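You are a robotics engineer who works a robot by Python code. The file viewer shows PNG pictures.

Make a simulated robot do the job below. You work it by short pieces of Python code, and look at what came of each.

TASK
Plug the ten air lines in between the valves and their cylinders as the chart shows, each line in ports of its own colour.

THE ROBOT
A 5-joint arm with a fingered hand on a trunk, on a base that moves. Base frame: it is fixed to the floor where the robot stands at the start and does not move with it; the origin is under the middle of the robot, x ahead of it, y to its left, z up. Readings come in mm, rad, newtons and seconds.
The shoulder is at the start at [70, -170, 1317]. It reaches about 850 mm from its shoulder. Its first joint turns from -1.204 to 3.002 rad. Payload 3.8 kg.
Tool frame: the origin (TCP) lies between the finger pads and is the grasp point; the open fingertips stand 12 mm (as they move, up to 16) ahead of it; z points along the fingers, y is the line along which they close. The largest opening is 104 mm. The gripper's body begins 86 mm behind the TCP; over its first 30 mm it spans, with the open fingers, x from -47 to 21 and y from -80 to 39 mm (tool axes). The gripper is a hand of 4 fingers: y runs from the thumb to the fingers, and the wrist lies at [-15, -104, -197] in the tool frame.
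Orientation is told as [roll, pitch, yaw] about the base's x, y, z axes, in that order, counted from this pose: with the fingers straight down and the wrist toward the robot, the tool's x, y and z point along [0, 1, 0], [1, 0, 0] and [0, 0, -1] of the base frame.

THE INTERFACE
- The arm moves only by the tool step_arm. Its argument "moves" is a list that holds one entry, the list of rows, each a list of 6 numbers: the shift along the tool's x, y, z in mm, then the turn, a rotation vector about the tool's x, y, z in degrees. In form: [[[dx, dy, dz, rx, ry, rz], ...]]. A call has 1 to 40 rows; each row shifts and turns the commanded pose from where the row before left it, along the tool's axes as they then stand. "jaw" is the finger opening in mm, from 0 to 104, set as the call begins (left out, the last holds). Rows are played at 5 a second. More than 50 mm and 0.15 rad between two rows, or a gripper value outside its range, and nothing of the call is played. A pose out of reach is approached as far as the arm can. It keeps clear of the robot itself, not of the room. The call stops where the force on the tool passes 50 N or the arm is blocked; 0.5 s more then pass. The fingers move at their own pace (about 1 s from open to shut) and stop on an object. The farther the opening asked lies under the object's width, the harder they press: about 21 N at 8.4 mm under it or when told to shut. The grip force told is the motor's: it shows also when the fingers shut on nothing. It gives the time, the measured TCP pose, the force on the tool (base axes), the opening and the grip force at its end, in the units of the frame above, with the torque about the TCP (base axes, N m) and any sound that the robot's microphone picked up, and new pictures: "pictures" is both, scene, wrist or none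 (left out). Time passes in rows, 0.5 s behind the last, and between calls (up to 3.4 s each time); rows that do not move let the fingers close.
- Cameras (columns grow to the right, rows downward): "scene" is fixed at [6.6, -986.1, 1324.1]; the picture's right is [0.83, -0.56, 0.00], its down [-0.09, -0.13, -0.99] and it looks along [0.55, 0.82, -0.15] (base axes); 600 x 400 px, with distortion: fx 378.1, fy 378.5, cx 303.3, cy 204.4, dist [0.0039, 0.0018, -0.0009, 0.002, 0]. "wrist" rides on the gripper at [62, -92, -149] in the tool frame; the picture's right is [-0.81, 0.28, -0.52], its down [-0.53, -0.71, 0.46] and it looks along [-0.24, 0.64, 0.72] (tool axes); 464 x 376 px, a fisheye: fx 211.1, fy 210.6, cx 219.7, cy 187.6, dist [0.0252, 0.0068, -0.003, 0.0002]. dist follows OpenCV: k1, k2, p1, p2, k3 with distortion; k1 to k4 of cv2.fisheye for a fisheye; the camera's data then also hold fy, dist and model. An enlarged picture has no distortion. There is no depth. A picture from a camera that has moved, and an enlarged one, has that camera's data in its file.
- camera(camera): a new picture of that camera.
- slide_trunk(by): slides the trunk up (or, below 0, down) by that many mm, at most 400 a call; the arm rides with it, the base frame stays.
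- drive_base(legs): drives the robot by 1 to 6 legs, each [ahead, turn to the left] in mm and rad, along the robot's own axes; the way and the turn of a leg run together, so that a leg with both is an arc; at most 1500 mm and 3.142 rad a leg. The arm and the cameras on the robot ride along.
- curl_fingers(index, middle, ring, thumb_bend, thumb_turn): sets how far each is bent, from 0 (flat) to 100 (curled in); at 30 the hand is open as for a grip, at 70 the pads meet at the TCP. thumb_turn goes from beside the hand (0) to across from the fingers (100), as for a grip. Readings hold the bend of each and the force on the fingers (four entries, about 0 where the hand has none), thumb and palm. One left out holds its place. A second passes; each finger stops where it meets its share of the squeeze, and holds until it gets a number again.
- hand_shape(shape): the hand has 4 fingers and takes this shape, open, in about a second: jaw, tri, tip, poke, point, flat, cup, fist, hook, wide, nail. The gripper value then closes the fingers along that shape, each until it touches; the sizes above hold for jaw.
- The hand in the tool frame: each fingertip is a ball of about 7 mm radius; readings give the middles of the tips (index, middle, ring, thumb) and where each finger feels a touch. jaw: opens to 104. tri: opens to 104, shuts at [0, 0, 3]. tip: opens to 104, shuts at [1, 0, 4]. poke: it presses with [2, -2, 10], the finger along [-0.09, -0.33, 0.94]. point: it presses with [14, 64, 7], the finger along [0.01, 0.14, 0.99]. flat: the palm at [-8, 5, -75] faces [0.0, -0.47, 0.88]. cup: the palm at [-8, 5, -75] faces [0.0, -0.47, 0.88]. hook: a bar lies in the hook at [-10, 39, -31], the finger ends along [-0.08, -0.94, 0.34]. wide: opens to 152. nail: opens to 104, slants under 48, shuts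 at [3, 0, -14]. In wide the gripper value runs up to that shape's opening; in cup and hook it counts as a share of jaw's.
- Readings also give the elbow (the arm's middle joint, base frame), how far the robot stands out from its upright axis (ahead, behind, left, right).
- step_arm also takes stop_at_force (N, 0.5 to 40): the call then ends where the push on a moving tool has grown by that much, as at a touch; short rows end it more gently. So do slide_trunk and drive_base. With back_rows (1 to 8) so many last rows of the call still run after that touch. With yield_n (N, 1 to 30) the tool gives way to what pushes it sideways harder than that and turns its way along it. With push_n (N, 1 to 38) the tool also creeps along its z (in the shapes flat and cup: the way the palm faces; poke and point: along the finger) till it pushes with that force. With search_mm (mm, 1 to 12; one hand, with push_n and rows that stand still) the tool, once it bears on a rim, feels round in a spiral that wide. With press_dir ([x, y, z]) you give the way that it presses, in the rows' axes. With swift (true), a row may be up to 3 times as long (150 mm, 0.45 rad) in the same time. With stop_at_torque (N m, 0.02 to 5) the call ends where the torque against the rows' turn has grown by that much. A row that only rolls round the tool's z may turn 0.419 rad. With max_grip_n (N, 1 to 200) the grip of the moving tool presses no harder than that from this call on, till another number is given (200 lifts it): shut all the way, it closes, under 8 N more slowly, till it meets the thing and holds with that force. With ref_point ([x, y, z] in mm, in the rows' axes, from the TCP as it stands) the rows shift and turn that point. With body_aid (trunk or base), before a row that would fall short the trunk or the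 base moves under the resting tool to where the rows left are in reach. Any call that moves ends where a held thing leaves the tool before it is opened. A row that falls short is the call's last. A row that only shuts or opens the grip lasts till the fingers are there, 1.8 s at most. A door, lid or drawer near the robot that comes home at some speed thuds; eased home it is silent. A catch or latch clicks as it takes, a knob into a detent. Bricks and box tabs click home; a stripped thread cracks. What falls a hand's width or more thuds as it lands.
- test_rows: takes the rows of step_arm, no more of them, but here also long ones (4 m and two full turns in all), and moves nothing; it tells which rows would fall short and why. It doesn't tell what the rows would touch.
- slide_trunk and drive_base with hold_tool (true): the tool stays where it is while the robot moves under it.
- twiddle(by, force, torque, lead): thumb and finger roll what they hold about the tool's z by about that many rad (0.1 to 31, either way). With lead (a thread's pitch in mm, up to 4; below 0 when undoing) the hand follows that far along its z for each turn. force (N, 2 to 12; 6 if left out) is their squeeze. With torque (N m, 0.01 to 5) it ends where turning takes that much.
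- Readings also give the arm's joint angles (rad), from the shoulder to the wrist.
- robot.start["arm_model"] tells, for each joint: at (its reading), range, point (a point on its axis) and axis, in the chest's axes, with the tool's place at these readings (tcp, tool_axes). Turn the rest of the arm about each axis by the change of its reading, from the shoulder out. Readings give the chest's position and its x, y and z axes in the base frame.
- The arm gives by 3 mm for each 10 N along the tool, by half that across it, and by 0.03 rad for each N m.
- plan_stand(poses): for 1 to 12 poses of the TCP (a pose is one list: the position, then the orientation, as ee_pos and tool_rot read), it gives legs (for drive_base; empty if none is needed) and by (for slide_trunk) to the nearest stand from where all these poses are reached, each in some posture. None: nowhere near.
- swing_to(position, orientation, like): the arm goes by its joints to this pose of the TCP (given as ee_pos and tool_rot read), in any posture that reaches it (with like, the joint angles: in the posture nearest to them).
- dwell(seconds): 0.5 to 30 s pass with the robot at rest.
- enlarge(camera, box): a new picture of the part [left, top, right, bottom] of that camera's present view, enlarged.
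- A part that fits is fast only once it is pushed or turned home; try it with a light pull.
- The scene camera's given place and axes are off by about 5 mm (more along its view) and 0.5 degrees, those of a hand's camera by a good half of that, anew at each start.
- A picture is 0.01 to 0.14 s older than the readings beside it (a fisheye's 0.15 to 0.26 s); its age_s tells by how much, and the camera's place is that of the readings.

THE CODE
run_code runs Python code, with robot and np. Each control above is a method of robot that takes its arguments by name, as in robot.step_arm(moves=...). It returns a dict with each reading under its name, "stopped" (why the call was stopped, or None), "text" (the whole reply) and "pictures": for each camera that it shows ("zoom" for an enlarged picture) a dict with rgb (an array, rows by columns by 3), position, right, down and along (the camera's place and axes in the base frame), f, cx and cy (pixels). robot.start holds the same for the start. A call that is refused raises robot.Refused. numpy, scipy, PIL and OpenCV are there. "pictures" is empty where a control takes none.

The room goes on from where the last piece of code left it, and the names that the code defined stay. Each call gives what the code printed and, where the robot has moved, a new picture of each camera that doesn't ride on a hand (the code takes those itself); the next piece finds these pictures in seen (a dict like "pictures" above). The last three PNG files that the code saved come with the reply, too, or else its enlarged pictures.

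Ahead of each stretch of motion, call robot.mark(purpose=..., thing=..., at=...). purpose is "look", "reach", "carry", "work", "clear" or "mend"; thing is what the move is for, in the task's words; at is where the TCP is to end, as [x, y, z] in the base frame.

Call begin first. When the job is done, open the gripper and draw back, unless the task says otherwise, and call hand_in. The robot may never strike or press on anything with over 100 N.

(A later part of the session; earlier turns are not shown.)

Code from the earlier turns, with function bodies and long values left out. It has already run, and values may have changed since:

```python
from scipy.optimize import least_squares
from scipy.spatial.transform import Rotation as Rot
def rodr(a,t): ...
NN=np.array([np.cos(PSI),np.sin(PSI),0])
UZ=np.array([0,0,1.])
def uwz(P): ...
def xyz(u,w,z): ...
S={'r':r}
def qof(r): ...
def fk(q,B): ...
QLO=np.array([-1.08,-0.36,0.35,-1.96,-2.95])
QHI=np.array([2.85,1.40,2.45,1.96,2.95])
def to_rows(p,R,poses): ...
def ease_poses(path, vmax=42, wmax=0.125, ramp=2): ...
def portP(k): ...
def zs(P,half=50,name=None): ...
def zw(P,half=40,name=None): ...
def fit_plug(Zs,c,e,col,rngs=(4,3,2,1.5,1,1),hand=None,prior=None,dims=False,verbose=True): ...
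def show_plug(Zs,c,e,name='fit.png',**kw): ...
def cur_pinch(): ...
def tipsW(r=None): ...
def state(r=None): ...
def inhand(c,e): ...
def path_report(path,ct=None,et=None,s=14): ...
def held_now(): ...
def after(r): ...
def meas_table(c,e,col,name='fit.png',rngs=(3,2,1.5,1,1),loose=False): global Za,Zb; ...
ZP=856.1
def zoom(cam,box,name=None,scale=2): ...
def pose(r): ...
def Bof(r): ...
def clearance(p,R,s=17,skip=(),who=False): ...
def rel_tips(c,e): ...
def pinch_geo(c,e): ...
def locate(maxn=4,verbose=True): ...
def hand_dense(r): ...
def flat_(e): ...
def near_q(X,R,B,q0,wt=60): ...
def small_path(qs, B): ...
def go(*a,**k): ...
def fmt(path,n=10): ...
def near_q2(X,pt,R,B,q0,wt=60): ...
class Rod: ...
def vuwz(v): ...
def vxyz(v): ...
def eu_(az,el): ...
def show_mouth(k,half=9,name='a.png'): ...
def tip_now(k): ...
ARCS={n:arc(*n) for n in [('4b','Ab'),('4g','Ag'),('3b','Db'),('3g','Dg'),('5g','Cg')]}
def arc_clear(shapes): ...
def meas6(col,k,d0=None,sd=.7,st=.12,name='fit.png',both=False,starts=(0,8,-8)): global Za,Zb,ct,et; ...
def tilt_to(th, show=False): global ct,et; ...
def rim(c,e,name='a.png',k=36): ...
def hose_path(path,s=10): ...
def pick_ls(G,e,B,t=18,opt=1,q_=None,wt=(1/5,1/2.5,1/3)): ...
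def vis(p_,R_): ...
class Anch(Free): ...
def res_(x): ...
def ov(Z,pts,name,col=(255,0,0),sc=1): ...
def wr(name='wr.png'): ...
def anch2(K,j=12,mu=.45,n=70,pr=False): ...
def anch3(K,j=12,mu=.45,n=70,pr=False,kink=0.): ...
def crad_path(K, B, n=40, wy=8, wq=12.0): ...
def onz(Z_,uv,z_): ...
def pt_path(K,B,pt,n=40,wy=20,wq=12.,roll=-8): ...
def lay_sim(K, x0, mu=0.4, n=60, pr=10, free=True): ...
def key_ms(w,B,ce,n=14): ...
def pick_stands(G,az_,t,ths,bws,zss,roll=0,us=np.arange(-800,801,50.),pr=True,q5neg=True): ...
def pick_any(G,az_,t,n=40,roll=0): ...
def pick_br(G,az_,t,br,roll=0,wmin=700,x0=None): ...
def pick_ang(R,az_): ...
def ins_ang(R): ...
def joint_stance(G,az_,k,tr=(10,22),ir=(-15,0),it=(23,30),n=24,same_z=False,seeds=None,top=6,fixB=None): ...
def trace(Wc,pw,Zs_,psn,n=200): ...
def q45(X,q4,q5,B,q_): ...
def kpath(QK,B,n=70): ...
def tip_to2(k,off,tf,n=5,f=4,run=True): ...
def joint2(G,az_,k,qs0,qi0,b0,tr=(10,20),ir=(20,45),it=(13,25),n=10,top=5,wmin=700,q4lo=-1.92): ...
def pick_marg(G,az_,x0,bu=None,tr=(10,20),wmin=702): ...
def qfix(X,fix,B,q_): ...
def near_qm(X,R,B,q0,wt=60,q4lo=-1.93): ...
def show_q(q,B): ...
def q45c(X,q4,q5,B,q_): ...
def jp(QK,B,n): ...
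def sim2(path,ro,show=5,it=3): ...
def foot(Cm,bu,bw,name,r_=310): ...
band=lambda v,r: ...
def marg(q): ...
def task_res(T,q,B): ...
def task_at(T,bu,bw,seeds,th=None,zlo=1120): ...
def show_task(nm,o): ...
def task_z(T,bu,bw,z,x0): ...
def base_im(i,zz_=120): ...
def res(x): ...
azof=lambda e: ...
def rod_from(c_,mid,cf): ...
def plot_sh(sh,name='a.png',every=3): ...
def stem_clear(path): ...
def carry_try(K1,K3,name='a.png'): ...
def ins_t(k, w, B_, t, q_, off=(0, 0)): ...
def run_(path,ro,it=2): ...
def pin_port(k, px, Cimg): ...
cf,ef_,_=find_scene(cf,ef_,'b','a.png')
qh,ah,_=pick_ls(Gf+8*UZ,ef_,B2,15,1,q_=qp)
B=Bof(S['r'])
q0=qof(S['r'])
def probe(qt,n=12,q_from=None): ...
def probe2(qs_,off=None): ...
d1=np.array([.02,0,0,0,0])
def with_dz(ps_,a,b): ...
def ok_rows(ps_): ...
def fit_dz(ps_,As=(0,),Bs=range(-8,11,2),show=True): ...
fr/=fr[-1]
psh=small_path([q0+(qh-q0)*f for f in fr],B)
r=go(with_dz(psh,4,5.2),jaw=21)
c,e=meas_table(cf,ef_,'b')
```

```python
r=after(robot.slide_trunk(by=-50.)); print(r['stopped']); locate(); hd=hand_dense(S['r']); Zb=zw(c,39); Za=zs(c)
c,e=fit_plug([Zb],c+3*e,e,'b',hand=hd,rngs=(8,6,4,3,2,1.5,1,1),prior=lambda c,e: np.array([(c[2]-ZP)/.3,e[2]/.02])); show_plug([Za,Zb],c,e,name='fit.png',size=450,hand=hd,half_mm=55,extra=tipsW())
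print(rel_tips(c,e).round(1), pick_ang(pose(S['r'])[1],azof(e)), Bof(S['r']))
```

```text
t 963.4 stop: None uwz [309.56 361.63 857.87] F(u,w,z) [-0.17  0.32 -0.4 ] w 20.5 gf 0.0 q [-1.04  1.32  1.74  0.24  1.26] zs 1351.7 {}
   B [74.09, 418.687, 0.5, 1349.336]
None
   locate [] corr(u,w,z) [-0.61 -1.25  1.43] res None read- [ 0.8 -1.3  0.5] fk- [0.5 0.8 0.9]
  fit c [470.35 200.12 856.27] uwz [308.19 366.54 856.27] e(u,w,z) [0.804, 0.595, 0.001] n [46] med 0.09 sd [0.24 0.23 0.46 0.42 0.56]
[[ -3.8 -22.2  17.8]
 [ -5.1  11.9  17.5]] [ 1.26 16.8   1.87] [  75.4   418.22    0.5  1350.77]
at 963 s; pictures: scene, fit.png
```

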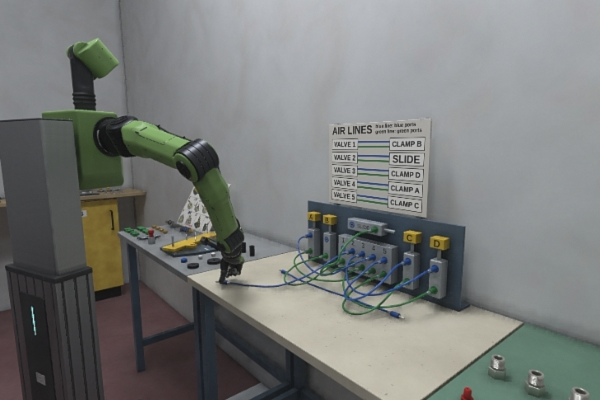

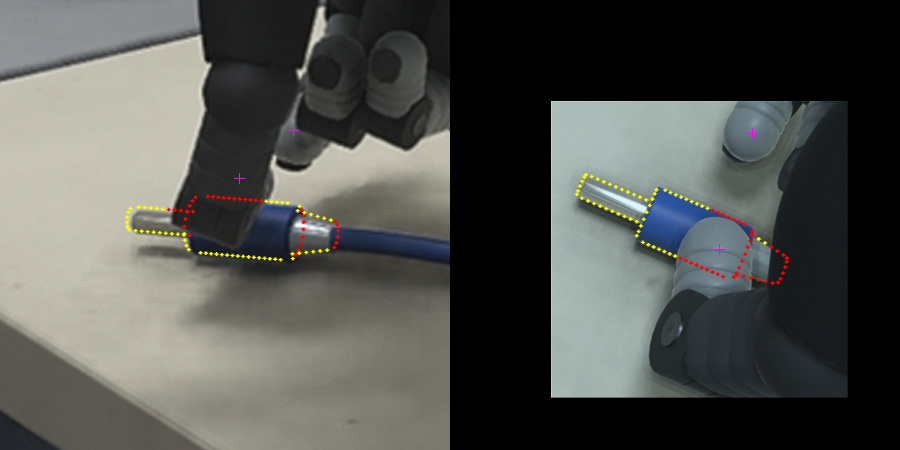

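```python
B=Bof(S['r']); q0=qof(S['r'])
for t in (12,15,18): qp,a_,_=pick_ls(c-7*e-2*UZ,e,B,t,1,q_=q0); print(t,qp,a_)
def td_path(c,e,Rt,s=-6,y=0.,z1=-2.2,nl=2):
    B=Bof(S['r']); R=pose(S['r'])[1]; m=np.array(S['r']['fingertips'])[[0,3]].mean(0); a=np.cross(UZ,flat_(e)); X0=tipsW().mean(0); X=c+e*s+a*y; q=qof(S['r']); qs=[]; h=(X0-X)[2]; d=X-X0; d[2]=0
    zz=[z for z in np.arange(h-3,5,-4)]+list(np.arange(4,z1-.01,-.9)); rv=Rot.from_matrix(Rt@R.T).as_rotvec()
    for i,z in enumerate(zz): q=near_q2(X0+d*min(1,(i+1)/nl)+UZ*(z-h),m,Rot.from_rotvec(rv*min(1,(i+1)/4)).as_matrix()@R,B,q); qs.append(q)
    return small_path(qs,B),qs
qp,a_,_=pick_ls(c-7*e-2*UZ,e,B,14,1,q_=q0); pt_,qs_=td_path(c,e,fk(qp,B)[1],s=-7,nl=1.5); print(np.round(qs_,2)); print([np.round(pick_ang(R_,azof(e)),1).tolist() for p_,R_ in pt_[::3]]); fit_dz(pt_,As=(0,),Bs=range(-4,5))
```

```text
12 [-1.01  1.21  1.79  0.06  1.17] [-4.34 10.82  2.02]
15 [-1.    1.19  1.76  0.1   1.21] [-6.31 13.34  2.58]
18 [-0.99  1.18  1.74  0.14  1.25] [-8.37 15.87  3.06]
[[-1.05  1.31  1.74  0.23  1.26]
 [-1.04  1.29  1.74  0.2   1.26]
 [-1.03  1.26  1.76  0.15  1.25]
 [-1.03  1.25  1.77  0.11  1.24]
 [-1.02  1.24  1.77  0.11  1.24]
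 [-1.02  1.23  1.77  0.1   1.23]
 [-1.02  1.22  1.77  0.1   1.22]
 [-1.01  1.21  1.77  0.1   1.21]
 [-1.01  1.2   1.77  0.09  1.2 ]
 [-1.    1.2   1.77  0.09  1.2 ]]
[[0.1, 16.7, 1.4], [-4.6, 13.9, 1.0], [-5.2, 13.2, 1.6], [-5.8, 12.5, 2.3]]
   feasible (first,last) dz [(0, -3), (0, -2), (0, -1), (0, 0), (0, 1), (0, 2), (0, 3), (0, 4)]
at 963 s; pictures: scene
```

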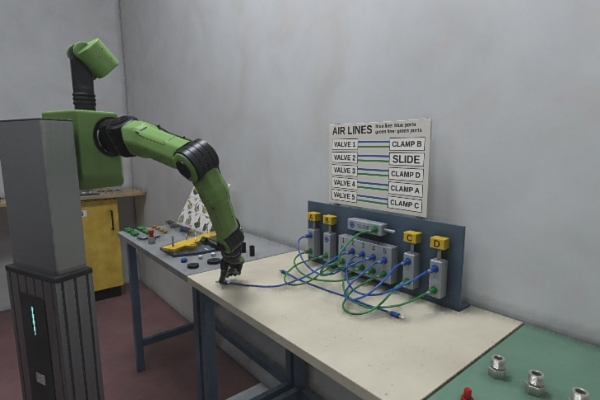

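```python
r=go(pt_,stop_at_force=1.8); state(); print(r['stopped']); locate()
def meas_w(c,e,rngs=(5,4,3,2,1.5,1,1),zsd=.3):
    global Za,Zb
    hd=hand_dense(S['r']); Zb=zw(c,39); Za=zs(c); c,e=fit_plug([Zb],c,e,'b',hand=hd,rngs=rngs,prior=lambda c,e: np.array([(c[2]-ZP)/zsd,e[2]/.02])); show_plug([Za,Zb],c,e,name='fit.png',size=450,hand=hd,half_mm=55,extra=tipsW())
    print(rel_tips(c,e).round(1).tolist(), pick_ang(pose(S['r'])[1],azof(e))); return c,e
c,e=meas_w(c,e)
```

```text
t 965.6 stop: stopped in row 9: the force on the tool changed by as much as was asked; the commanded pose now lies on the row's line, as far along as the tool got uwz [302.89 362.16 842.28] F(u,w,z) [ 1.04 -0.62  2.9 ] w 20.7 gf 0.2 q [-1.02  1.23  1.77  0.1   1.23] zs 1351.7 {}
   err(u,w,z) [-0.2   0.01  2.09] deg [0.06 1.1  0.49] 10 rows
   tips [3.0, 17.2, -13.9] [2.7, -16.9, -14.9] ff [0.0, 0.0, 0.0, 0.1, 1.9, 0.1] bend [72.0, 93.0, 95.0, 50.0, 100.0] touch [None, None, None, [-1.8, -21.5, -8.3]] T [-0.01, 0.05, 0.0]
stopped in row 9: the force on the tool changed by as much as was asked; the commanded pose now lies on the row's line, as far along as the tool got
   locate ['Bb'] corr(u,w,z) [-2.07  0.52  0.03] res 0.02 read- [0.1 1.9 1.5] fk- [0.4 2.2 1.6]
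  fit c [469.06 197.54 857.17] uwz [305.76 368.11 857.17] e(u,w,z) [0.804, 0.594, -0.003] n [69] med 0.05 sd [0.39 0.18 0.56 0.36 0.47]
[[-9.1, -18.0, -0.4], [-6.4, 16.0, -0.3]] [-5.37 13.27  1.38]
at 966 s; pictures: scene, fit.png
```

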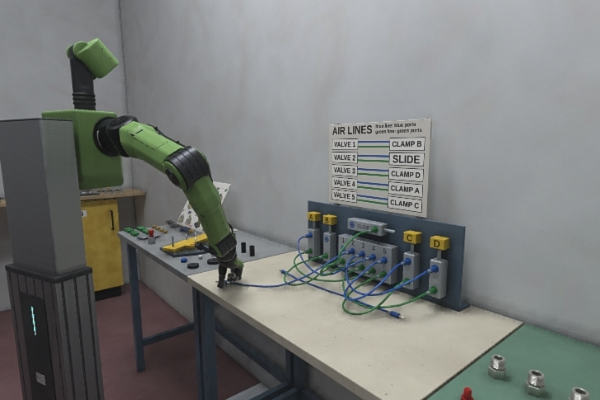

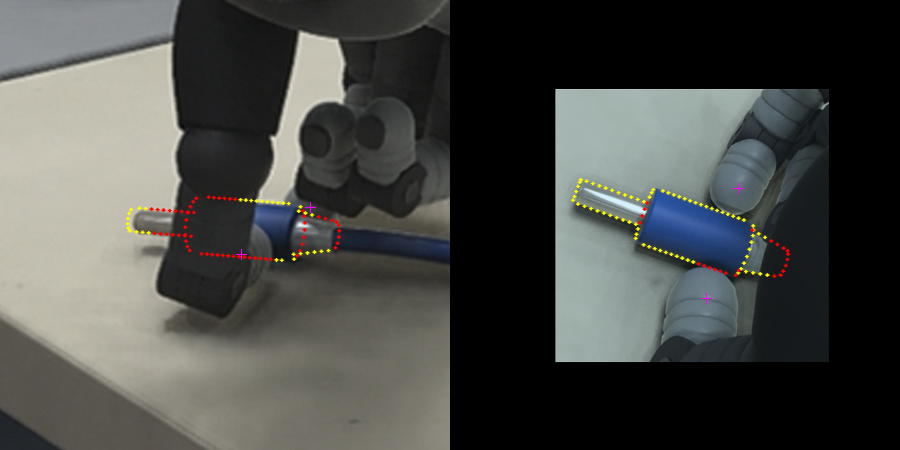

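```python
B=Bof(S['r']); ps=small_path([near_q(cur_pinch()+1.2*flat_(e)+.3*UZ,pose(S['r'])[1],B,qof(S['r']))],B)*4
r=go(ps,jaw=0,max_grip_n=16); state(); print(r['stopped']); locate(); c,e=meas_w(c,e); ct,et=inhand(c,e); print(np.round(pinch_geo(c,e),1),et)
```

```text
t 967.5 stop: None uwz [304.68 363.51 841.  ] F(u,w,z) [-0.3  -0.87  2.3 ] w 8.7 gf 12.0 q [-1.02  1.22  1.78  0.09  1.22] zs 1351.5 {}
   err(u,w,z) [ 3.06 -0.02 -1.51] deg [-0.1  -0.38  0.24] 4 rows
   tips [3.9, 10.7, -12.7] [3.0, -12.4, -16.2] ff [7.9, 0.1, 0.0, 0.1, 8.1, 0.0] bend [74.0, 100.0, 100.0, 50.0, 100.0] touch [[3.2, 6.4, -13.7], None, None, [3.2, -8.5, -13.9]] T [0.0, -0.01, 0.01]
None
   locate ['Bb'] corr(u,w,z) [-2.23  0.67  0.41] res 0.02 read- [-0.1  2.   1.1] fk- [0.5 3.  2.3]
  fit c [468.12 197.18 856.2 ] uwz [305.5  369.08 856.2 ] e(u,w,z) [0.812, 0.584, -0.004] n [61] med 0.05 sd [0.22 0.13 0.3  0.35 0.47]
[[-5.4, -12.4, -1.4], [-5.2, 10.9, 1.2]] [-4.57 13.15  1.48]
[-5.3 -0.8 -0.1] [ 0.97 -0.08  0.23]
at 968 s; pictures: scene, fit.png
```

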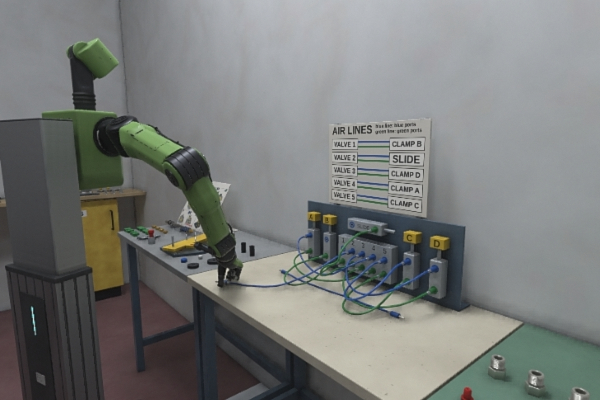

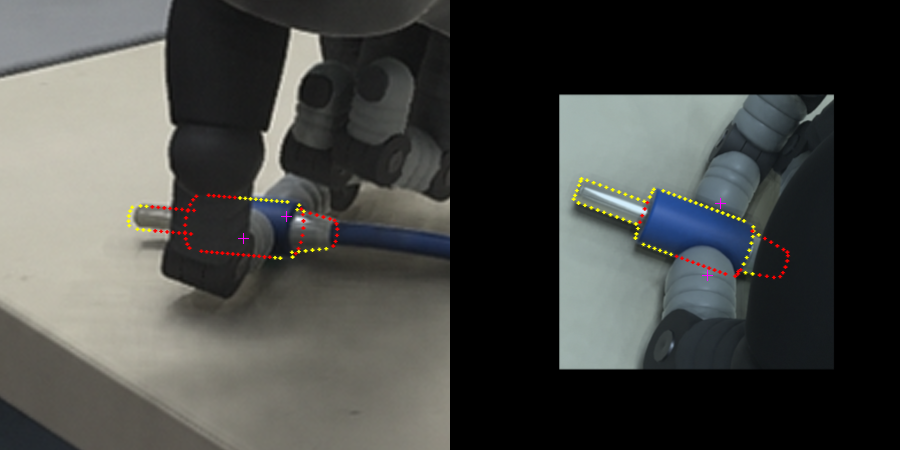

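```python
B=Bof(S['r']); q0=qof(S['r']); et=np.array([.972,-.02,.23]); et/=np.linalg.norm(et)
def key2(w,B,qr,wa=45,wq=3):
    hi=QHI-.03; lo=QLO+.03; lo[1]=-.12; X=xyz(*w[:3]); d=vxyz(eu_(*w[3:5]))
    def res(q): p2,R2=fk(q,B); return np.r_[(p2+R2@ct-X),wa*(R2@et-d),wq*(q-qr)]
    return least_squares(res,np.clip(qr,lo+.01,hi-.01),bounds=(lo,hi)).x
for z in (1351,1401):
    B_=B.copy(); B_[3]=z; print(z); qq=q0.copy(); show_q(qq,B_)
    for w_ in ((300,335,915,22,0),(290,280,955,0,0),(255,200,1000,-35,0),(180,125,1035,-68,0),(95,80,1048,-86,0)):
        qq=key2(w_,B_,qq); show_q(qq,B_)
    show_q(ins_t('Sb',15,B_,15,qq),B_)
```

```text
1351
    [305. 369. 858.] az,el [32. -0.] roll 2 [-1.02  1.22  1.78  0.09  1.22]
    [300. 333. 910.] az,el [34. 18.] roll 3 [-0.98  1.37  1.57  0.55  1.56]
    [290. 277. 949.] az,el [17. 32.] roll -2 [-0.87  1.37  1.44  0.68  1.97]
    [254. 199. 995.] az,el [-35.  47.] roll -24 [-0.74  1.37  1.28  0.72  2.74]
    [ 179.  124. 1030.] az,el [-50.  48.] roll -22 [-0.6   1.37  1.1   0.64  2.92]
    [  93.   77. 1043.] az,el [-57.  45.] roll -13 [-0.52  1.37  1.01  0.36  2.92]
Traceback (most recent call last):
  File "code701", line 10, in <module>
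    show_q(ins_t('Sb',15,B_,15,qq),B_)
           ~~~~~^^^^^^^^^^^^^^^^^^
  File "code667", line 6, in ins_t
    return least_squares(res,q_,bounds=(QLO+.02,QHI-.04)).x
           ~~~~~~~~~~~~~^^^^^^^^^^^^^^^^^^^^^^^^^^^^^^^^^
ValueError: Initial guess is outside of provided bounds
at 968 s; pictures: none, as the robot has not moved
```

```python
B2=B.copy(); B2[3]=1411; qi=ins_t('Sb',15,B2,15,np.array([.5,.9,.9,-1.3,1.6])); show_q(q0,B2); show_q(qi,B2)
for X in ((285,290,930),(255,205,975),(190,130,1025),(110,85,1048)):
    print(X)
    for q4_ in ((-.15,-.3,-.5) if X[1]>250 else (-.5,-.8,-1.1) if X[1]>200 else (-1.0,-1.25,-1.5)):
        for q5_ in (1.0,1.3,1.6): show_q(q45c(X,q4_,q5_,B2,(q0+qi)/2),B2)
```

```text
[305. 369. 918.] az,el [32. -0.] roll 2 [-1.02  1.22  1.78  0.09  1.22]
    [  54.   46. 1050.] az,el [-89.   2.] roll 8 [ 0.46  0.9   0.87 -1.25  1.65]
(285, 290, 930)
    [285. 290. 930.] az,el [ 36. -20.] roll 4 [-0.88  1.25  1.79 -0.15  1.  ]
    [285. 290. 930.] az,el [22. -9.] roll 3 [-0.88  1.24  1.77 -0.15  1.3 ]
    [285. 290. 930.] az,el [8. 1.] roll 0 [-0.89  1.23  1.75 -0.15  1.6 ]
    [285. 290. 930.] az,el [ 32. -22.] roll 2 [-0.87  1.23  1.85 -0.3   1.  ]
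    [285. 290. 930.] az,el [ 19. -13.] roll 2 [-0.88  1.23  1.83 -0.3   1.3 ]
    [285. 290. 930.] az,el [ 5. -3.] roll 0 [-0.89  1.23  1.82 -0.3   1.6 ]
    [285. 290. 930.] az,el [ 25. -25.] roll 1 [-0.83  1.16  1.92 -0.5   1.  ]
    [285. 290. 930.] az,el [ 12. -16.] roll 2 [-0.84  1.18  1.9  -0.5   1.3 ]
    [285. 290. 930.] az,el [-2. -6.] roll 0 [-0.86  1.18  1.89 -0.5   1.6 ]
(255, 205, 975)
    [255. 205. 975.] az,el [ 25. -34.] roll 5 [-0.72  1.3   1.83 -0.5   1.  ]
    [255. 205. 975.] az,el [ 12. -24.] roll 7 [-0.74  1.32  1.81 -0.5   1.3 ]
    [255. 205. 975.] az,el [  0. -13.] roll 8 [-0.76  1.33  1.8  -0.5   1.6 ]
    [255. 205. 975.] az,el [  8. -34.] roll 7 [-0.6   1.13  1.89 -0.8   1.  ]
    [255. 205. 975.] az,el [ -4. -24.] roll 10 [-0.62  1.16  1.88 -0.8   1.3 ]
    [255. 205. 975.] az,el [-16. -13.] roll 10 [-0.65  1.17  1.88 -0.8   1.6 ]
    [255. 205. 975.] az,el [ -9. -33.] roll 8 [-0.45  0.97  1.91 -1.1   1.  ]
    [255. 205. 975.] az,el [-21. -23.] roll 10 [-0.48  0.99  1.91 -1.1   1.3 ]
    [255. 205. 975.] az,el [-32. -11.] roll 11 [-0.5   1.01  1.91 -1.1   1.6 ]
(190, 130, 1025)
    [ 190.  130. 1025.] az,el [-16. -38.] roll 15 [-0.34  1.1   1.73 -1.    1.  ]
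    [ 190.  130. 1025.] az,el [-25. -26.] roll 19 [-0.38  1.13  1.73 -1.    1.3 ]
    [ 190.  130. 1025.] az,el [-34. -14.] roll 20 [-0.41  1.14  1.73 -1.    1.6 ]
    [ 190.  130. 1025.] az,el [-30. -35.] roll 14 [-0.18  0.98  1.7  -1.25  1.  ]
    [ 190.  130. 1025.] az,el [-40. -23.] roll 17 [-0.22  1.    1.71 -1.25  1.3 ]
    [ 190.  130. 1025.] az,el [-49. -11.] roll 18 [-0.25  1.01  1.72 -1.25  1.6 ]
    [ 190.  130. 1025.] az,el [-43. -33.] roll 10 [ 0.01  0.87  1.61 -1.5   1.  ]
    [ 190.  130. 1025.] az,el [-54. -22.] roll 13 [-0.03  0.89  1.64 -1.5   1.3 ]
    [ 190.  130. 1025.] az,el [-64. -10.] roll 14 [-0.07  0.9   1.66 -1.5   1.6 ]
(110, 85, 1048)
    [ 110.   85. 1048.] az,el [-33. -36.] roll 19 [-0.13  1.07  1.45 -1.    1.  ]
    [ 110.   85. 1048.] az,el [-42. -23.] roll 23 [-0.17  1.09  1.46 -1.    1.3 ]
    [ 110.   85. 1048.] az,el [-49. -10.] roll 24 [-0.2   1.1   1.47 -1.    1.6 ]
    [ 110.   85. 1048.] az,el [-47. -32.] roll 16 [ 0.07  0.97  1.37 -1.25  1.  ]
    [ 110.   85. 1048.] az,el [-56. -20.] roll 20 [ 0.03  0.99  1.4  -1.25  1.3 ]
    [ 110.   85. 1048.] az,el [-64.  -7.] roll 20 [-0.02  1.    1.42 -1.25  1.6 ]
    [ 110.   85. 1048.] az,el [-62. -30.] roll 6 [ 0.38  0.87  1.12 -1.5   1.  ]
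    [ 110.   85. 1048.] az,el [-72. -19.] roll 11 [ 0.3   0.89  1.2  -1.5   1.3 ]
    [ 110.   85. 1048.] az,el [-81.  -7.] roll 13 [ 0.23  0.9   1.26 -1.5   1.6 ]
at 968 s; pictures: none, as the robot has not moved
```

```python
c,e=held_now(); A_=ARCS.pop(('2b','free'))
rS=Rod([uwz(c)]+A_[::-1][1:].tolist(),EI=2.4e6,mu=.2,fixed_far=True); rS.x[-3]=[46,37,953.5]; rS.x[-2]=[46,13,953.5]; rS.x[-1]=[46,0,953.5]
for _ in range(4): rS.step(uwz(c),vuwz(e),it=22)
print(np.round(rS.x[::3]).astype(int).tolist())
pz=[fk(q0,np.r_[B[:3],z]) for z in np.linspace(B[3],1411,4)]
def swing(keys,name='a.png'):
    K=[q0]
    for X,q4_,q5_ in keys: K.append(q45c(X,q4_,q5_,B2,K[-1])); show_q(K[-1],B2)
    K.append(qi); path=jp(K,B2,36); ro,sh=sim2(pz+path,rS,show=10); hose_path(path,9); stem_clear(path); path_report(path,ct,et,9); arc_clear(sh); plot_sh(sh,name); print(np.round(ro.x[::2]).astype(int).tolist()); return K,ro
K,roS=swing([((290,298,930),-.35,1.65),((255,205,975),-1.05,1.85),((185,132,1025),-1.45,1.85),((105,88,1048),-1.45,1.75)])
```

```text
[[306, 369, 856], [255, 337, 857], [211, 306, 860], [169, 272, 871], [132, 237, 889], [101, 199, 911], [75, 156, 931], [56, 108, 945], [47, 55, 953], [46, 0, 954]]
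    [290. 298. 930.] az,el [ 2. -2.] roll -1 [-0.9   1.23  1.85 -0.35  1.65]
    [255. 205. 975.] az,el [-39.  -2.] roll 9 [-0.55  1.03  1.91 -1.05  1.85]
    [ 185.  132. 1025.] az,el [-69.  -0.] roll 14 [-0.14  0.93  1.69 -1.45  1.85]
    [ 105.   88. 1048.] az,el [-82.  -1.] roll 14 [ 0.14  0.93  1.32 -1.45  1.75]
   [305, 369, 856] az,el 32 0 M(y,z) [1, 0] mid [121, 225, 896]
   [305, 369, 918] az,el 32 0 M(y,z) [-3, 12] mid [111, 232, 905]
   [299, 327, 923] az,el 11 0 M(y,z) [-3, 14] mid [84, 238, 902]
   [280, 274, 937] az,el -5 -3 M(y,z) [-7, 17] mid [59, 241, 905]
   [262, 232, 956] az,el -26 -3 M(y,z) [-5, 17] mid [52, 242, 911]
   [250, 195, 983] az,el -42 -1 M(y,z) [-5, 18] mid [58, 243, 918]
   [210, 161, 1006] az,el -59 -2 M(y,z) [-6, 17] mid [52, 244, 924]
   [176, 119, 1033] az,el -70 0 M(y,z) [-9, 12] mid [57, 241, 934]
   [123, 93, 1045] az,el -78 0 M(y,z) [-10, 5] mid [49, 241, 944]
   [76, 71, 1052] az,el -86 0 M(y,z) [-5, 0] mid [40, 239, 957]
   [54, 46, 1050] az,el -88 1 M(y,z) [-1, -7] mid [36, 234, 969]
   hand-hose {}
   plug-hose {}
[[331, 386, 918], [329, 333, 923], [311, 271, 935], [290, 218, 954], [273, 174, 982], [225, 135, 1005], [186, 90, 1033], [129, 63, 1045], [78, 40, 1052]]
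min clr wall 44 table 62 plugs 60 tip w min 16 z min 918
   arcs 4bAb:1@1 4gAg:47@12 3bDb:46@28 3gDg:64@29 5gCg:117@33 5bCb:109@33 2gSg:10@16 1gBg:26@0
[[54, 46, 1050], [53, 88, 1049], [53, 124, 1050], [52, 160, 1049], [50, 195, 1040], [45, 224, 1019], [39, 237, 986], [33, 226, 953], [31, 196, 934], [32, 160, 931], [36, 125, 937], [42, 90, 946], [45, 55, 952], [46, 13, 954]]
at 968 s; pictures: a.png
```

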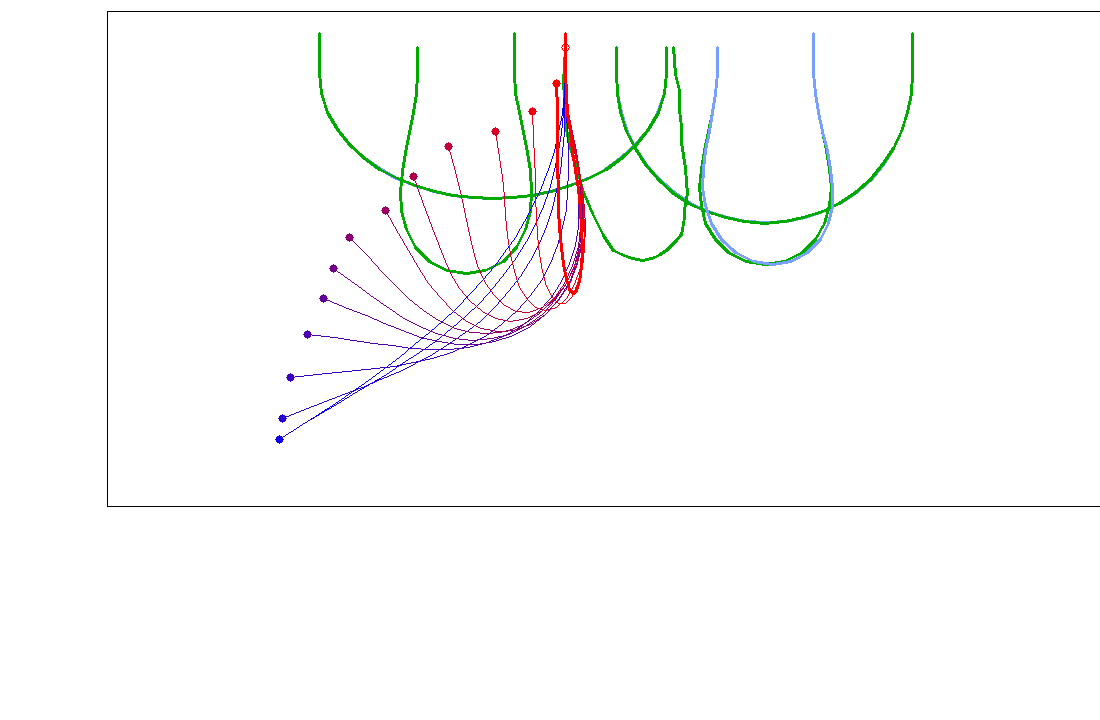

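```python
robot.mark(purpose="carry",thing="blue air line plug to SLIDE blue port",at=[float(v) for v in portP('Sb')-NN*45])
r=after(robot.slide_trunk(by=60.)); print(r['stopped']); state(); locate(); B=Bof(S['r']); print(B); B2=B.copy(); q0=qof(S['r'])
c,e=meas6('b','Sb',d0=.5,starts=(0,),both=False)
qi=ins_t('Sb',16,B2,15,qi); K=[q0]
for X,q4_,q5_ in [((290,298,930),-.35,1.65),((255,205,975),-1.05,1.85),((185,132,1025),-1.45,1.85),((105,88,1048),-1.45,1.75)]: K.append(q45c(X,q4_,q5_,B2,K[-1]))
path=kpath(K+[qi],B2); ps=ease_poses(path,vmax=30,wmax=.11,ramp=2); print(len(ps))
for n_ in (5,9,14,len(ps)): print(n_,[d for d in range(-6,7) if ok_rows([(p+UZ*d*min(1,(i+1)/n_*1.0) if n_<6 else p+UZ*d*max(0,(i+1-n_+5)/5),R) for i,(p,R) in enumerate(ps[:n_])])])
```

```text
t 968.8 stop: None uwz [304.09 363.21 900.95] F(u,w,z) [-0.33 -1.17 -0.1 ] w 8.9 gf 7.0 q [-1.02  1.22  1.77  0.09  1.22] zs 1410.6 {}
   B [77.094, 419.154, 0.5, 1409.416]
None
   tips [1.8, 11.4, -14.6] [3.0, -13.2, -14.8] ff [7.0, 0.0, 0.0, 0.1, 7.0, 0.0] bend [74.0, 100.0, 100.0, 50.0, 100.0] touch [[3.2, 5.2, -12.4], None, None, [2.9, -8.6, -14.4]] T [0.05, 0.01, 0.04]
   locate [] corr(u,w,z) [-1.56  0.31  1.04] res None read- [ 0.3 -1.   0.9] fk- [-0.5 -0.6  0.1]
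[  76.96  417.56    0.5  1410.46]
   et [ 0.98 -0.05  0.19] e [0.82 0.56 0.04] off-axis 124.4 s,y,d [-5.9 -0.5  0.6] TIP [ 278.99  385.17 -130.04]
24
5 [-2, -1, 0, 1, 2, 3, 4]
9 [-6, -5, -4, -3, -2, -1, 0, 1, 2, 3, 4, 5, 6]
14 [-6, -5, -4, -3, -2, -1, 0, 1, 2, 3, 4, 5, 6]
24 [-6, -5, -4, -3, -2, -1, 0, 1, 2, 3, 4, 5, 6]
at 969 s; pictures: scene, fit.png
```

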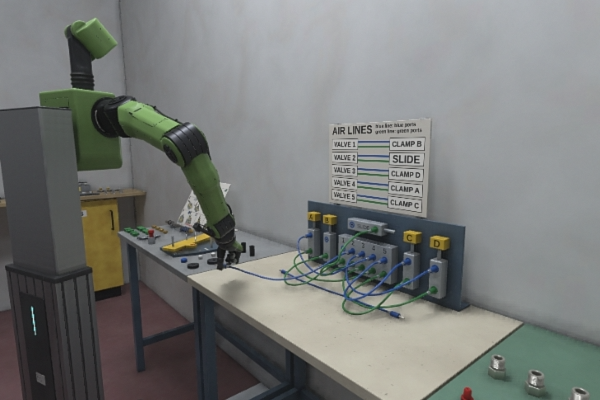

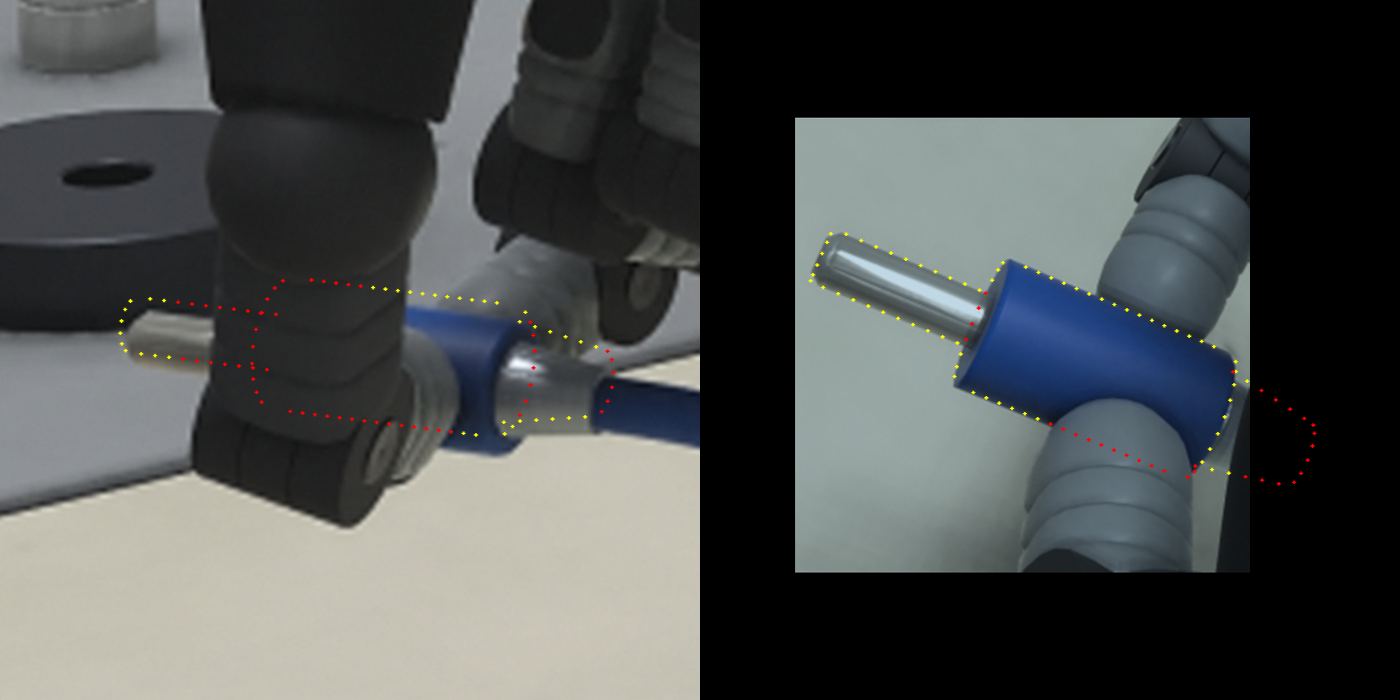

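```python
r=go(with_dz(ps,1,0),max_grip_n=16); state(); print(r['stopped']); locate(); c,e=meas6('b','Sb',d0=1,starts=(0,)); rim(c,e); Z=zoom('scene',[270,180,420,300],'b.png')
```

```text
t 974.1 stop: None uwz [  51.31   54.5  1035.75] F(u,w,z) [-0.18  0.22 -0.3 ] w 8.6 gf 7.4 q [ 0.43  0.9   0.91 -1.27  1.67] zs 1411.5 {}
   err(u,w,z) [1.44 2.45 0.52] deg [-0.09 -0.18 -0.2 ] 24 rows
   tips [3.3, 9.9, -14.1] [3.0, -13.2, -14.8] ff [8.0, 0.0, 0.0, 0.0, 8.1, 0.0] bend [74.0, 100.0, 100.0, 50.0, 100.0] touch [[3.1, 5.6, -13.3], None, None, [2.8, -8.2, -14.5]] T [0.01, -0.01, 0.0]
None
   locate ['Sb', '1b'] corr(u,w,z) [-0.79  0.71  0.28] res 0.05 read- [2.  1.3 0.9] fk- [1.5 0.8 1.4]
   et [ 0.99 -0.08 -0.1 ] e [ 0.13 -0.93  0.34] off-axis 21.1 s,y,d [-5.6  0.   1.5] TIP [ 6.68 21.73 13.82]
   model angle to camera 21.4 -> sagitta 92.0 px (4.40 px/deg)
at 974 s; pictures: scene, fit.png, a.png, b.png
```

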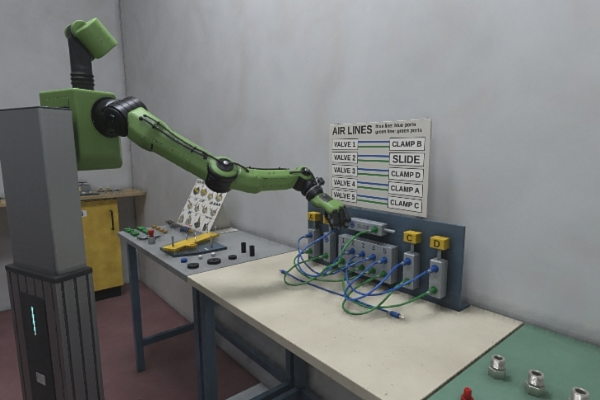

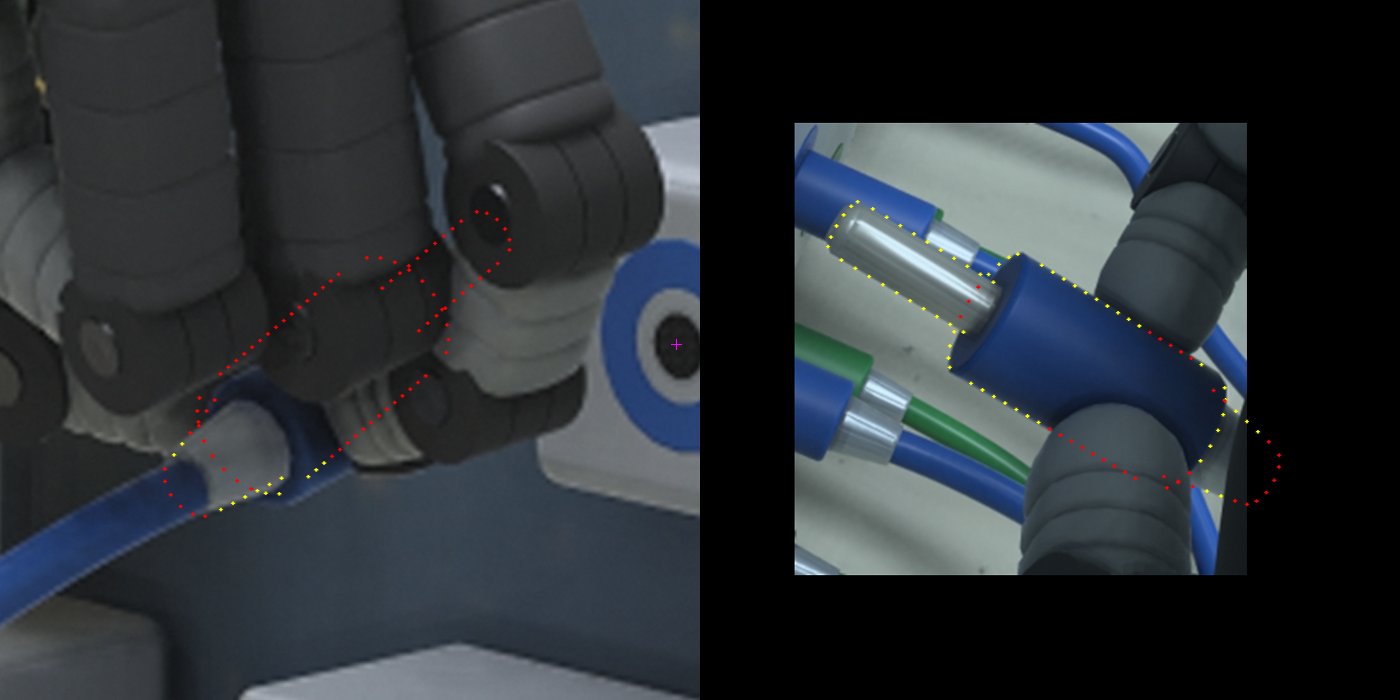

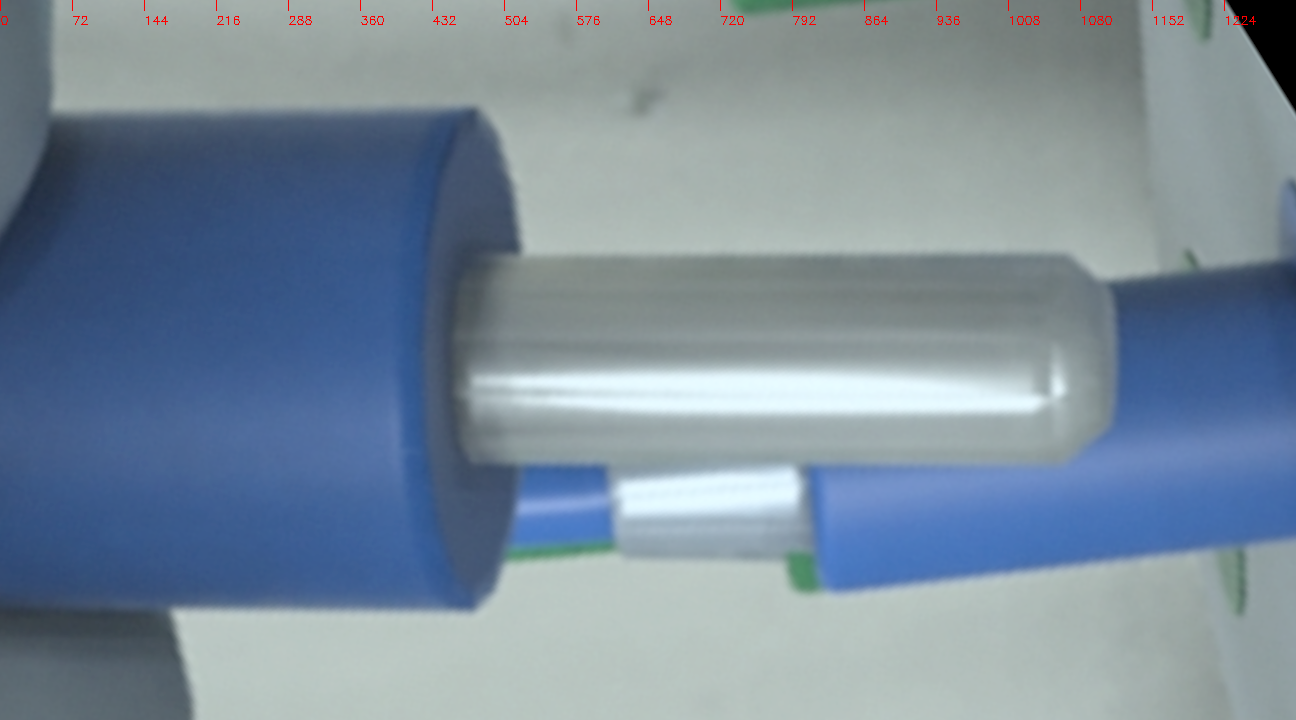

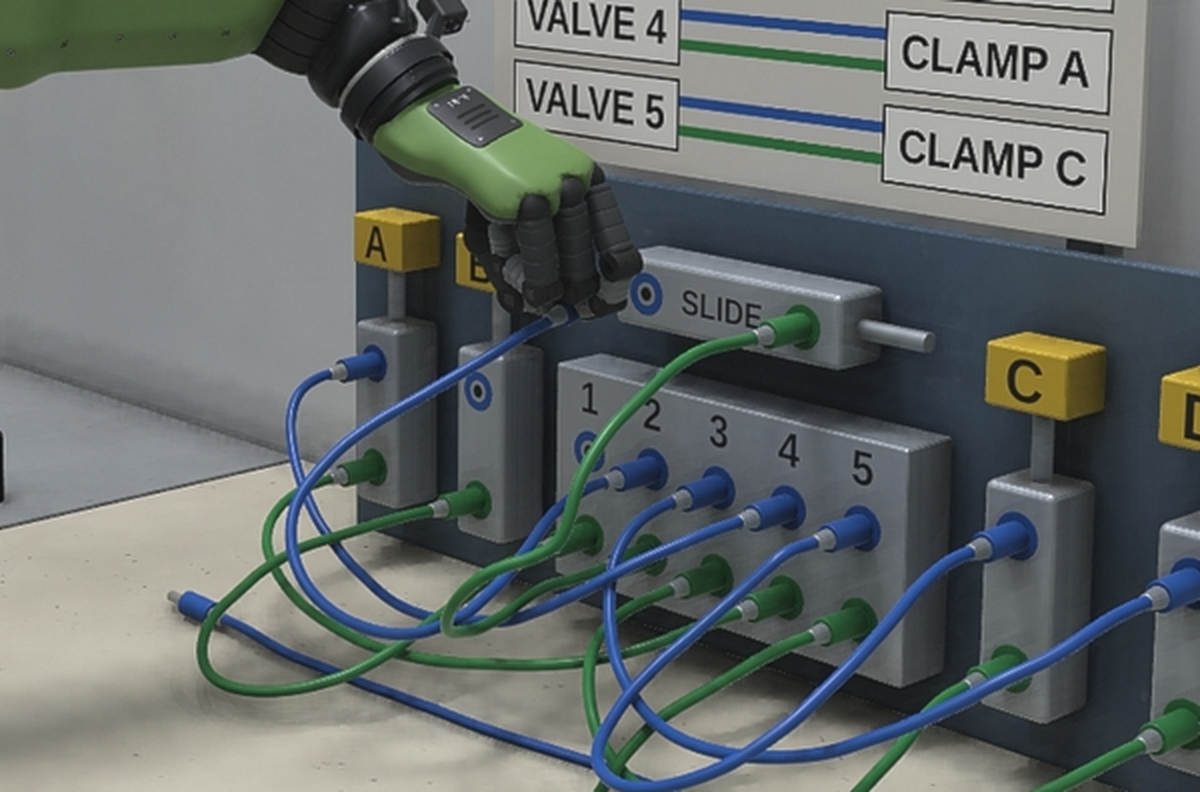

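```python
tilt_to(11.7); print(tip_now('Sb'),et); c,e=meas6('b','Sb',d0=1.5,st=.004,starts=(0,)); rim(c,e); print(np.degrees(np.arctan2(et[2],et[0])))
for tf in (4,7,10,13): tip_to2('Sb',(0,5,0),tf,run=False)
```

```text
(array([ 2.62, 20.22,  9.7 ]), array([ 0.02, -0.97,  0.22])) [1.   0.01 0.04]
   et [1.   0.01 0.04] e [ 0.02 -0.97  0.22] off-axis 12.9 s,y,d [-5.4  0.   1.5] TIP [ 2.59 20.63  9.57]
   model angle to camera 11.8 -> sagitta 51.6 px (4.40 px/deg)
2.203332008677341
   clr [ 21. 188.  46.] q [ 0.87  0.87  0.35 -1.1   1.32] angles [3. 8. 3.]
   clr [ 20. 188.  47.] q [ 0.87  0.87  0.35 -1.11  1.34] angles [2. 8. 4.]
   clr [ 23. 188.  49.] q [ 0.74  0.87  0.52 -1.16  1.43] angles [ 1. 10. -0.]
   clr [ 31. 188.  50.] q [ 0.62  0.87  0.65 -1.17  1.53] angles [ 1. 13. -3.]
at 974 s; pictures: fit.png, a.png
```

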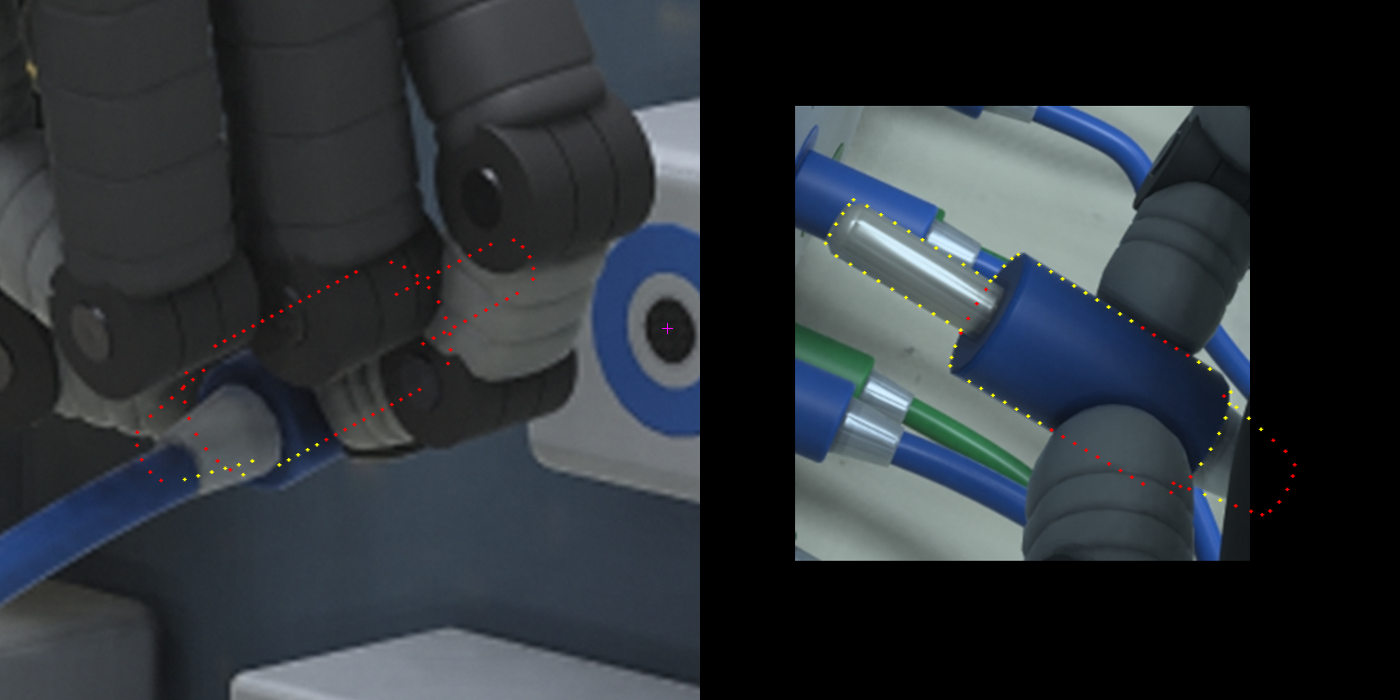

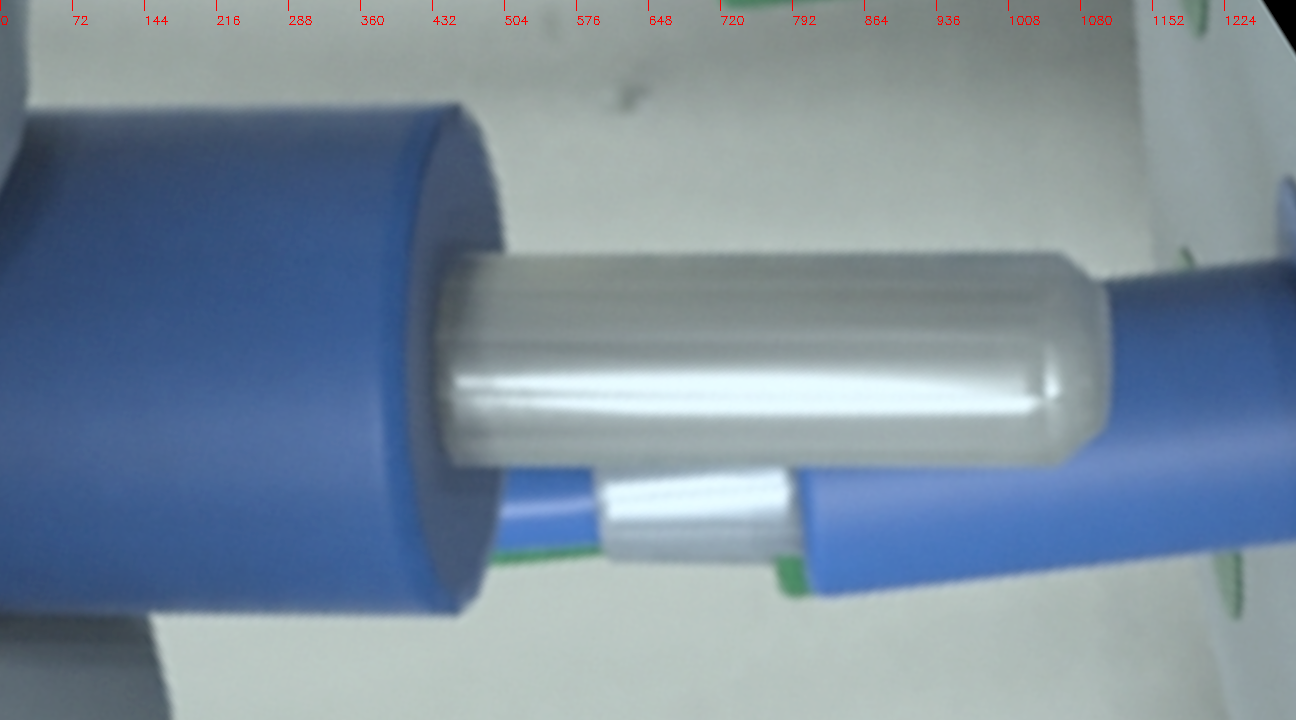

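```python
B=Bof(S['r'])
for t in (13,16,19,22):
    print(t,[ (np.round(ins_t('Sb',w_,B,t,qi),2).tolist()) for w_ in (-8,-18,-27)], np.round(ins_ang(fk(ins_t('Sb',-24,B,t,qi),B)[1]),1), np.round(clearance(*fk(ins_t('Sb',-22,B,t,qi),B),9,skip=('Sb',))))
```

```text
13 [[0.82, 0.86, 0.43, -1.1, 1.44], [0.86, 0.86, 0.37, -1.04, 1.42], [0.86, 0.86, 0.37, -1.02, 1.43]] [ 1.1 15.3  2.8] [ 11. 193.  51.]
16 [[0.66, 0.87, 0.63, -1.13, 1.55], [0.85, 0.86, 0.37, -1.02, 1.45], [0.85, 0.86, 0.37, -0.99, 1.46]] [ 0.5 17.   2.7] [  8. 193.  49.]
19 [[0.57, 0.88, 0.73, -1.13, 1.63], [0.68, 0.86, 0.58, -1.07, 1.57], [0.84, 0.86, 0.37, -0.97, 1.49]] [ 0.  19.   1.4] [  7. 194.  50.]
22 [[0.5, 0.89, 0.8, -1.11, 1.7], [0.59, 0.87, 0.69, -1.06, 1.65], [0.7, 0.86, 0.55, -1.0, 1.59]] [ 0.  22.  -1.9] [  7. 196.  52.]
at 974 s; pictures: none, as the robot has not moved
```

```python
B_=B.copy(); B_[3]-=25; print([np.round(ins_t('Sb',w_,B_,16,qi),2).tolist() for w_ in (-18,-27)])
r=after(robot.slide_trunk(by=-25.)); print(r['stopped']); locate(); c,e=meas6('b','Sb',d0=1.2,st=.01,starts=(0,))
r=tip_to2('Sb',(0,6,0),8); print(r['stopped']); c,e=meas6('b','Sb',d0=1.2,st=.02,starts=(0,)); rim(c,e); show_mouth('Sb',name='b.png'); None
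```

```text
[[0.74, 0.88, 0.59, -1.16, 1.49], [0.91, 0.87, 0.37, -1.06, 1.41]]
t 975.3 stop: None uwz [  50.15   56.3  1011.23] F(u,w,z) [-0.11 -0.09 -0.5 ] w 8.6 gf 7.0 q [ 0.43  0.9   0.91 -1.27  1.67] zs 1386.4 {}
   B [73.999, 416.409, 0.5, 1385.212]
None
   locate ['Sb', 'Bb', '1b'] corr(u,w,z) [-0.63 -1.6  -0.52] res 0.12 read- [1.4 1.2 2.3] fk- [0.  1.3 1.7]
   et [ 1.   -0.03  0.04] e [ 0.06 -0.97  0.22] off-axis 12.9 s,y,d [-5.2 -0.3  1.2] TIP [  4.14  19.61 -15.86]
   clr [ 16. 188.  48.] q [ 0.8   0.89  0.53 -1.27  1.4 ] angles [-2.  8.  2.]
t 977.1 stop: None uwz [  50.93   44.88 1028.1 ] F(u,w,z) [ 0.72  0.12 -0.6 ] w 8.6 gf 7.4 q [ 0.8   0.89  0.52 -1.26  1.4 ] zs 1386.6 {}
   err(u,w,z) [ 0.91  1.44 -2.12] deg [ 0.16 -0.15  0.05] 5 rows
   tips [3.3, 9.9, -14.1] [4.0, -14.4, -14.8] ff [6.4, 0.1, 0.0, 0.0, 6.9, 0.0] bend [74.0, 100.0, 100.0, 50.0, 100.0] touch [[2.9, 6.0, -12.8], None, None, [3.0, -8.4, -13.9]] T [0.01, -0.02, 0.02]
   locate [] corr(u,w,z) [-0.09 -1.68  2.1 ] res None read- [1.6 1.2 0.4] fk- [ 0.  -1.1  1.7]
None
   et [1.   0.09 0.  ] e [-0.12 -0.98  0.14] off-axis 10.6 s,y,d [-5.1 -0.3  1.5] TIP [-3.47  6.16  0.97]
   model angle to camera 10.8 -> sagitta 47.4 px (4.40 px/deg)
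at 980 s; pictures: scene, fit.png, a.png, b.png
```

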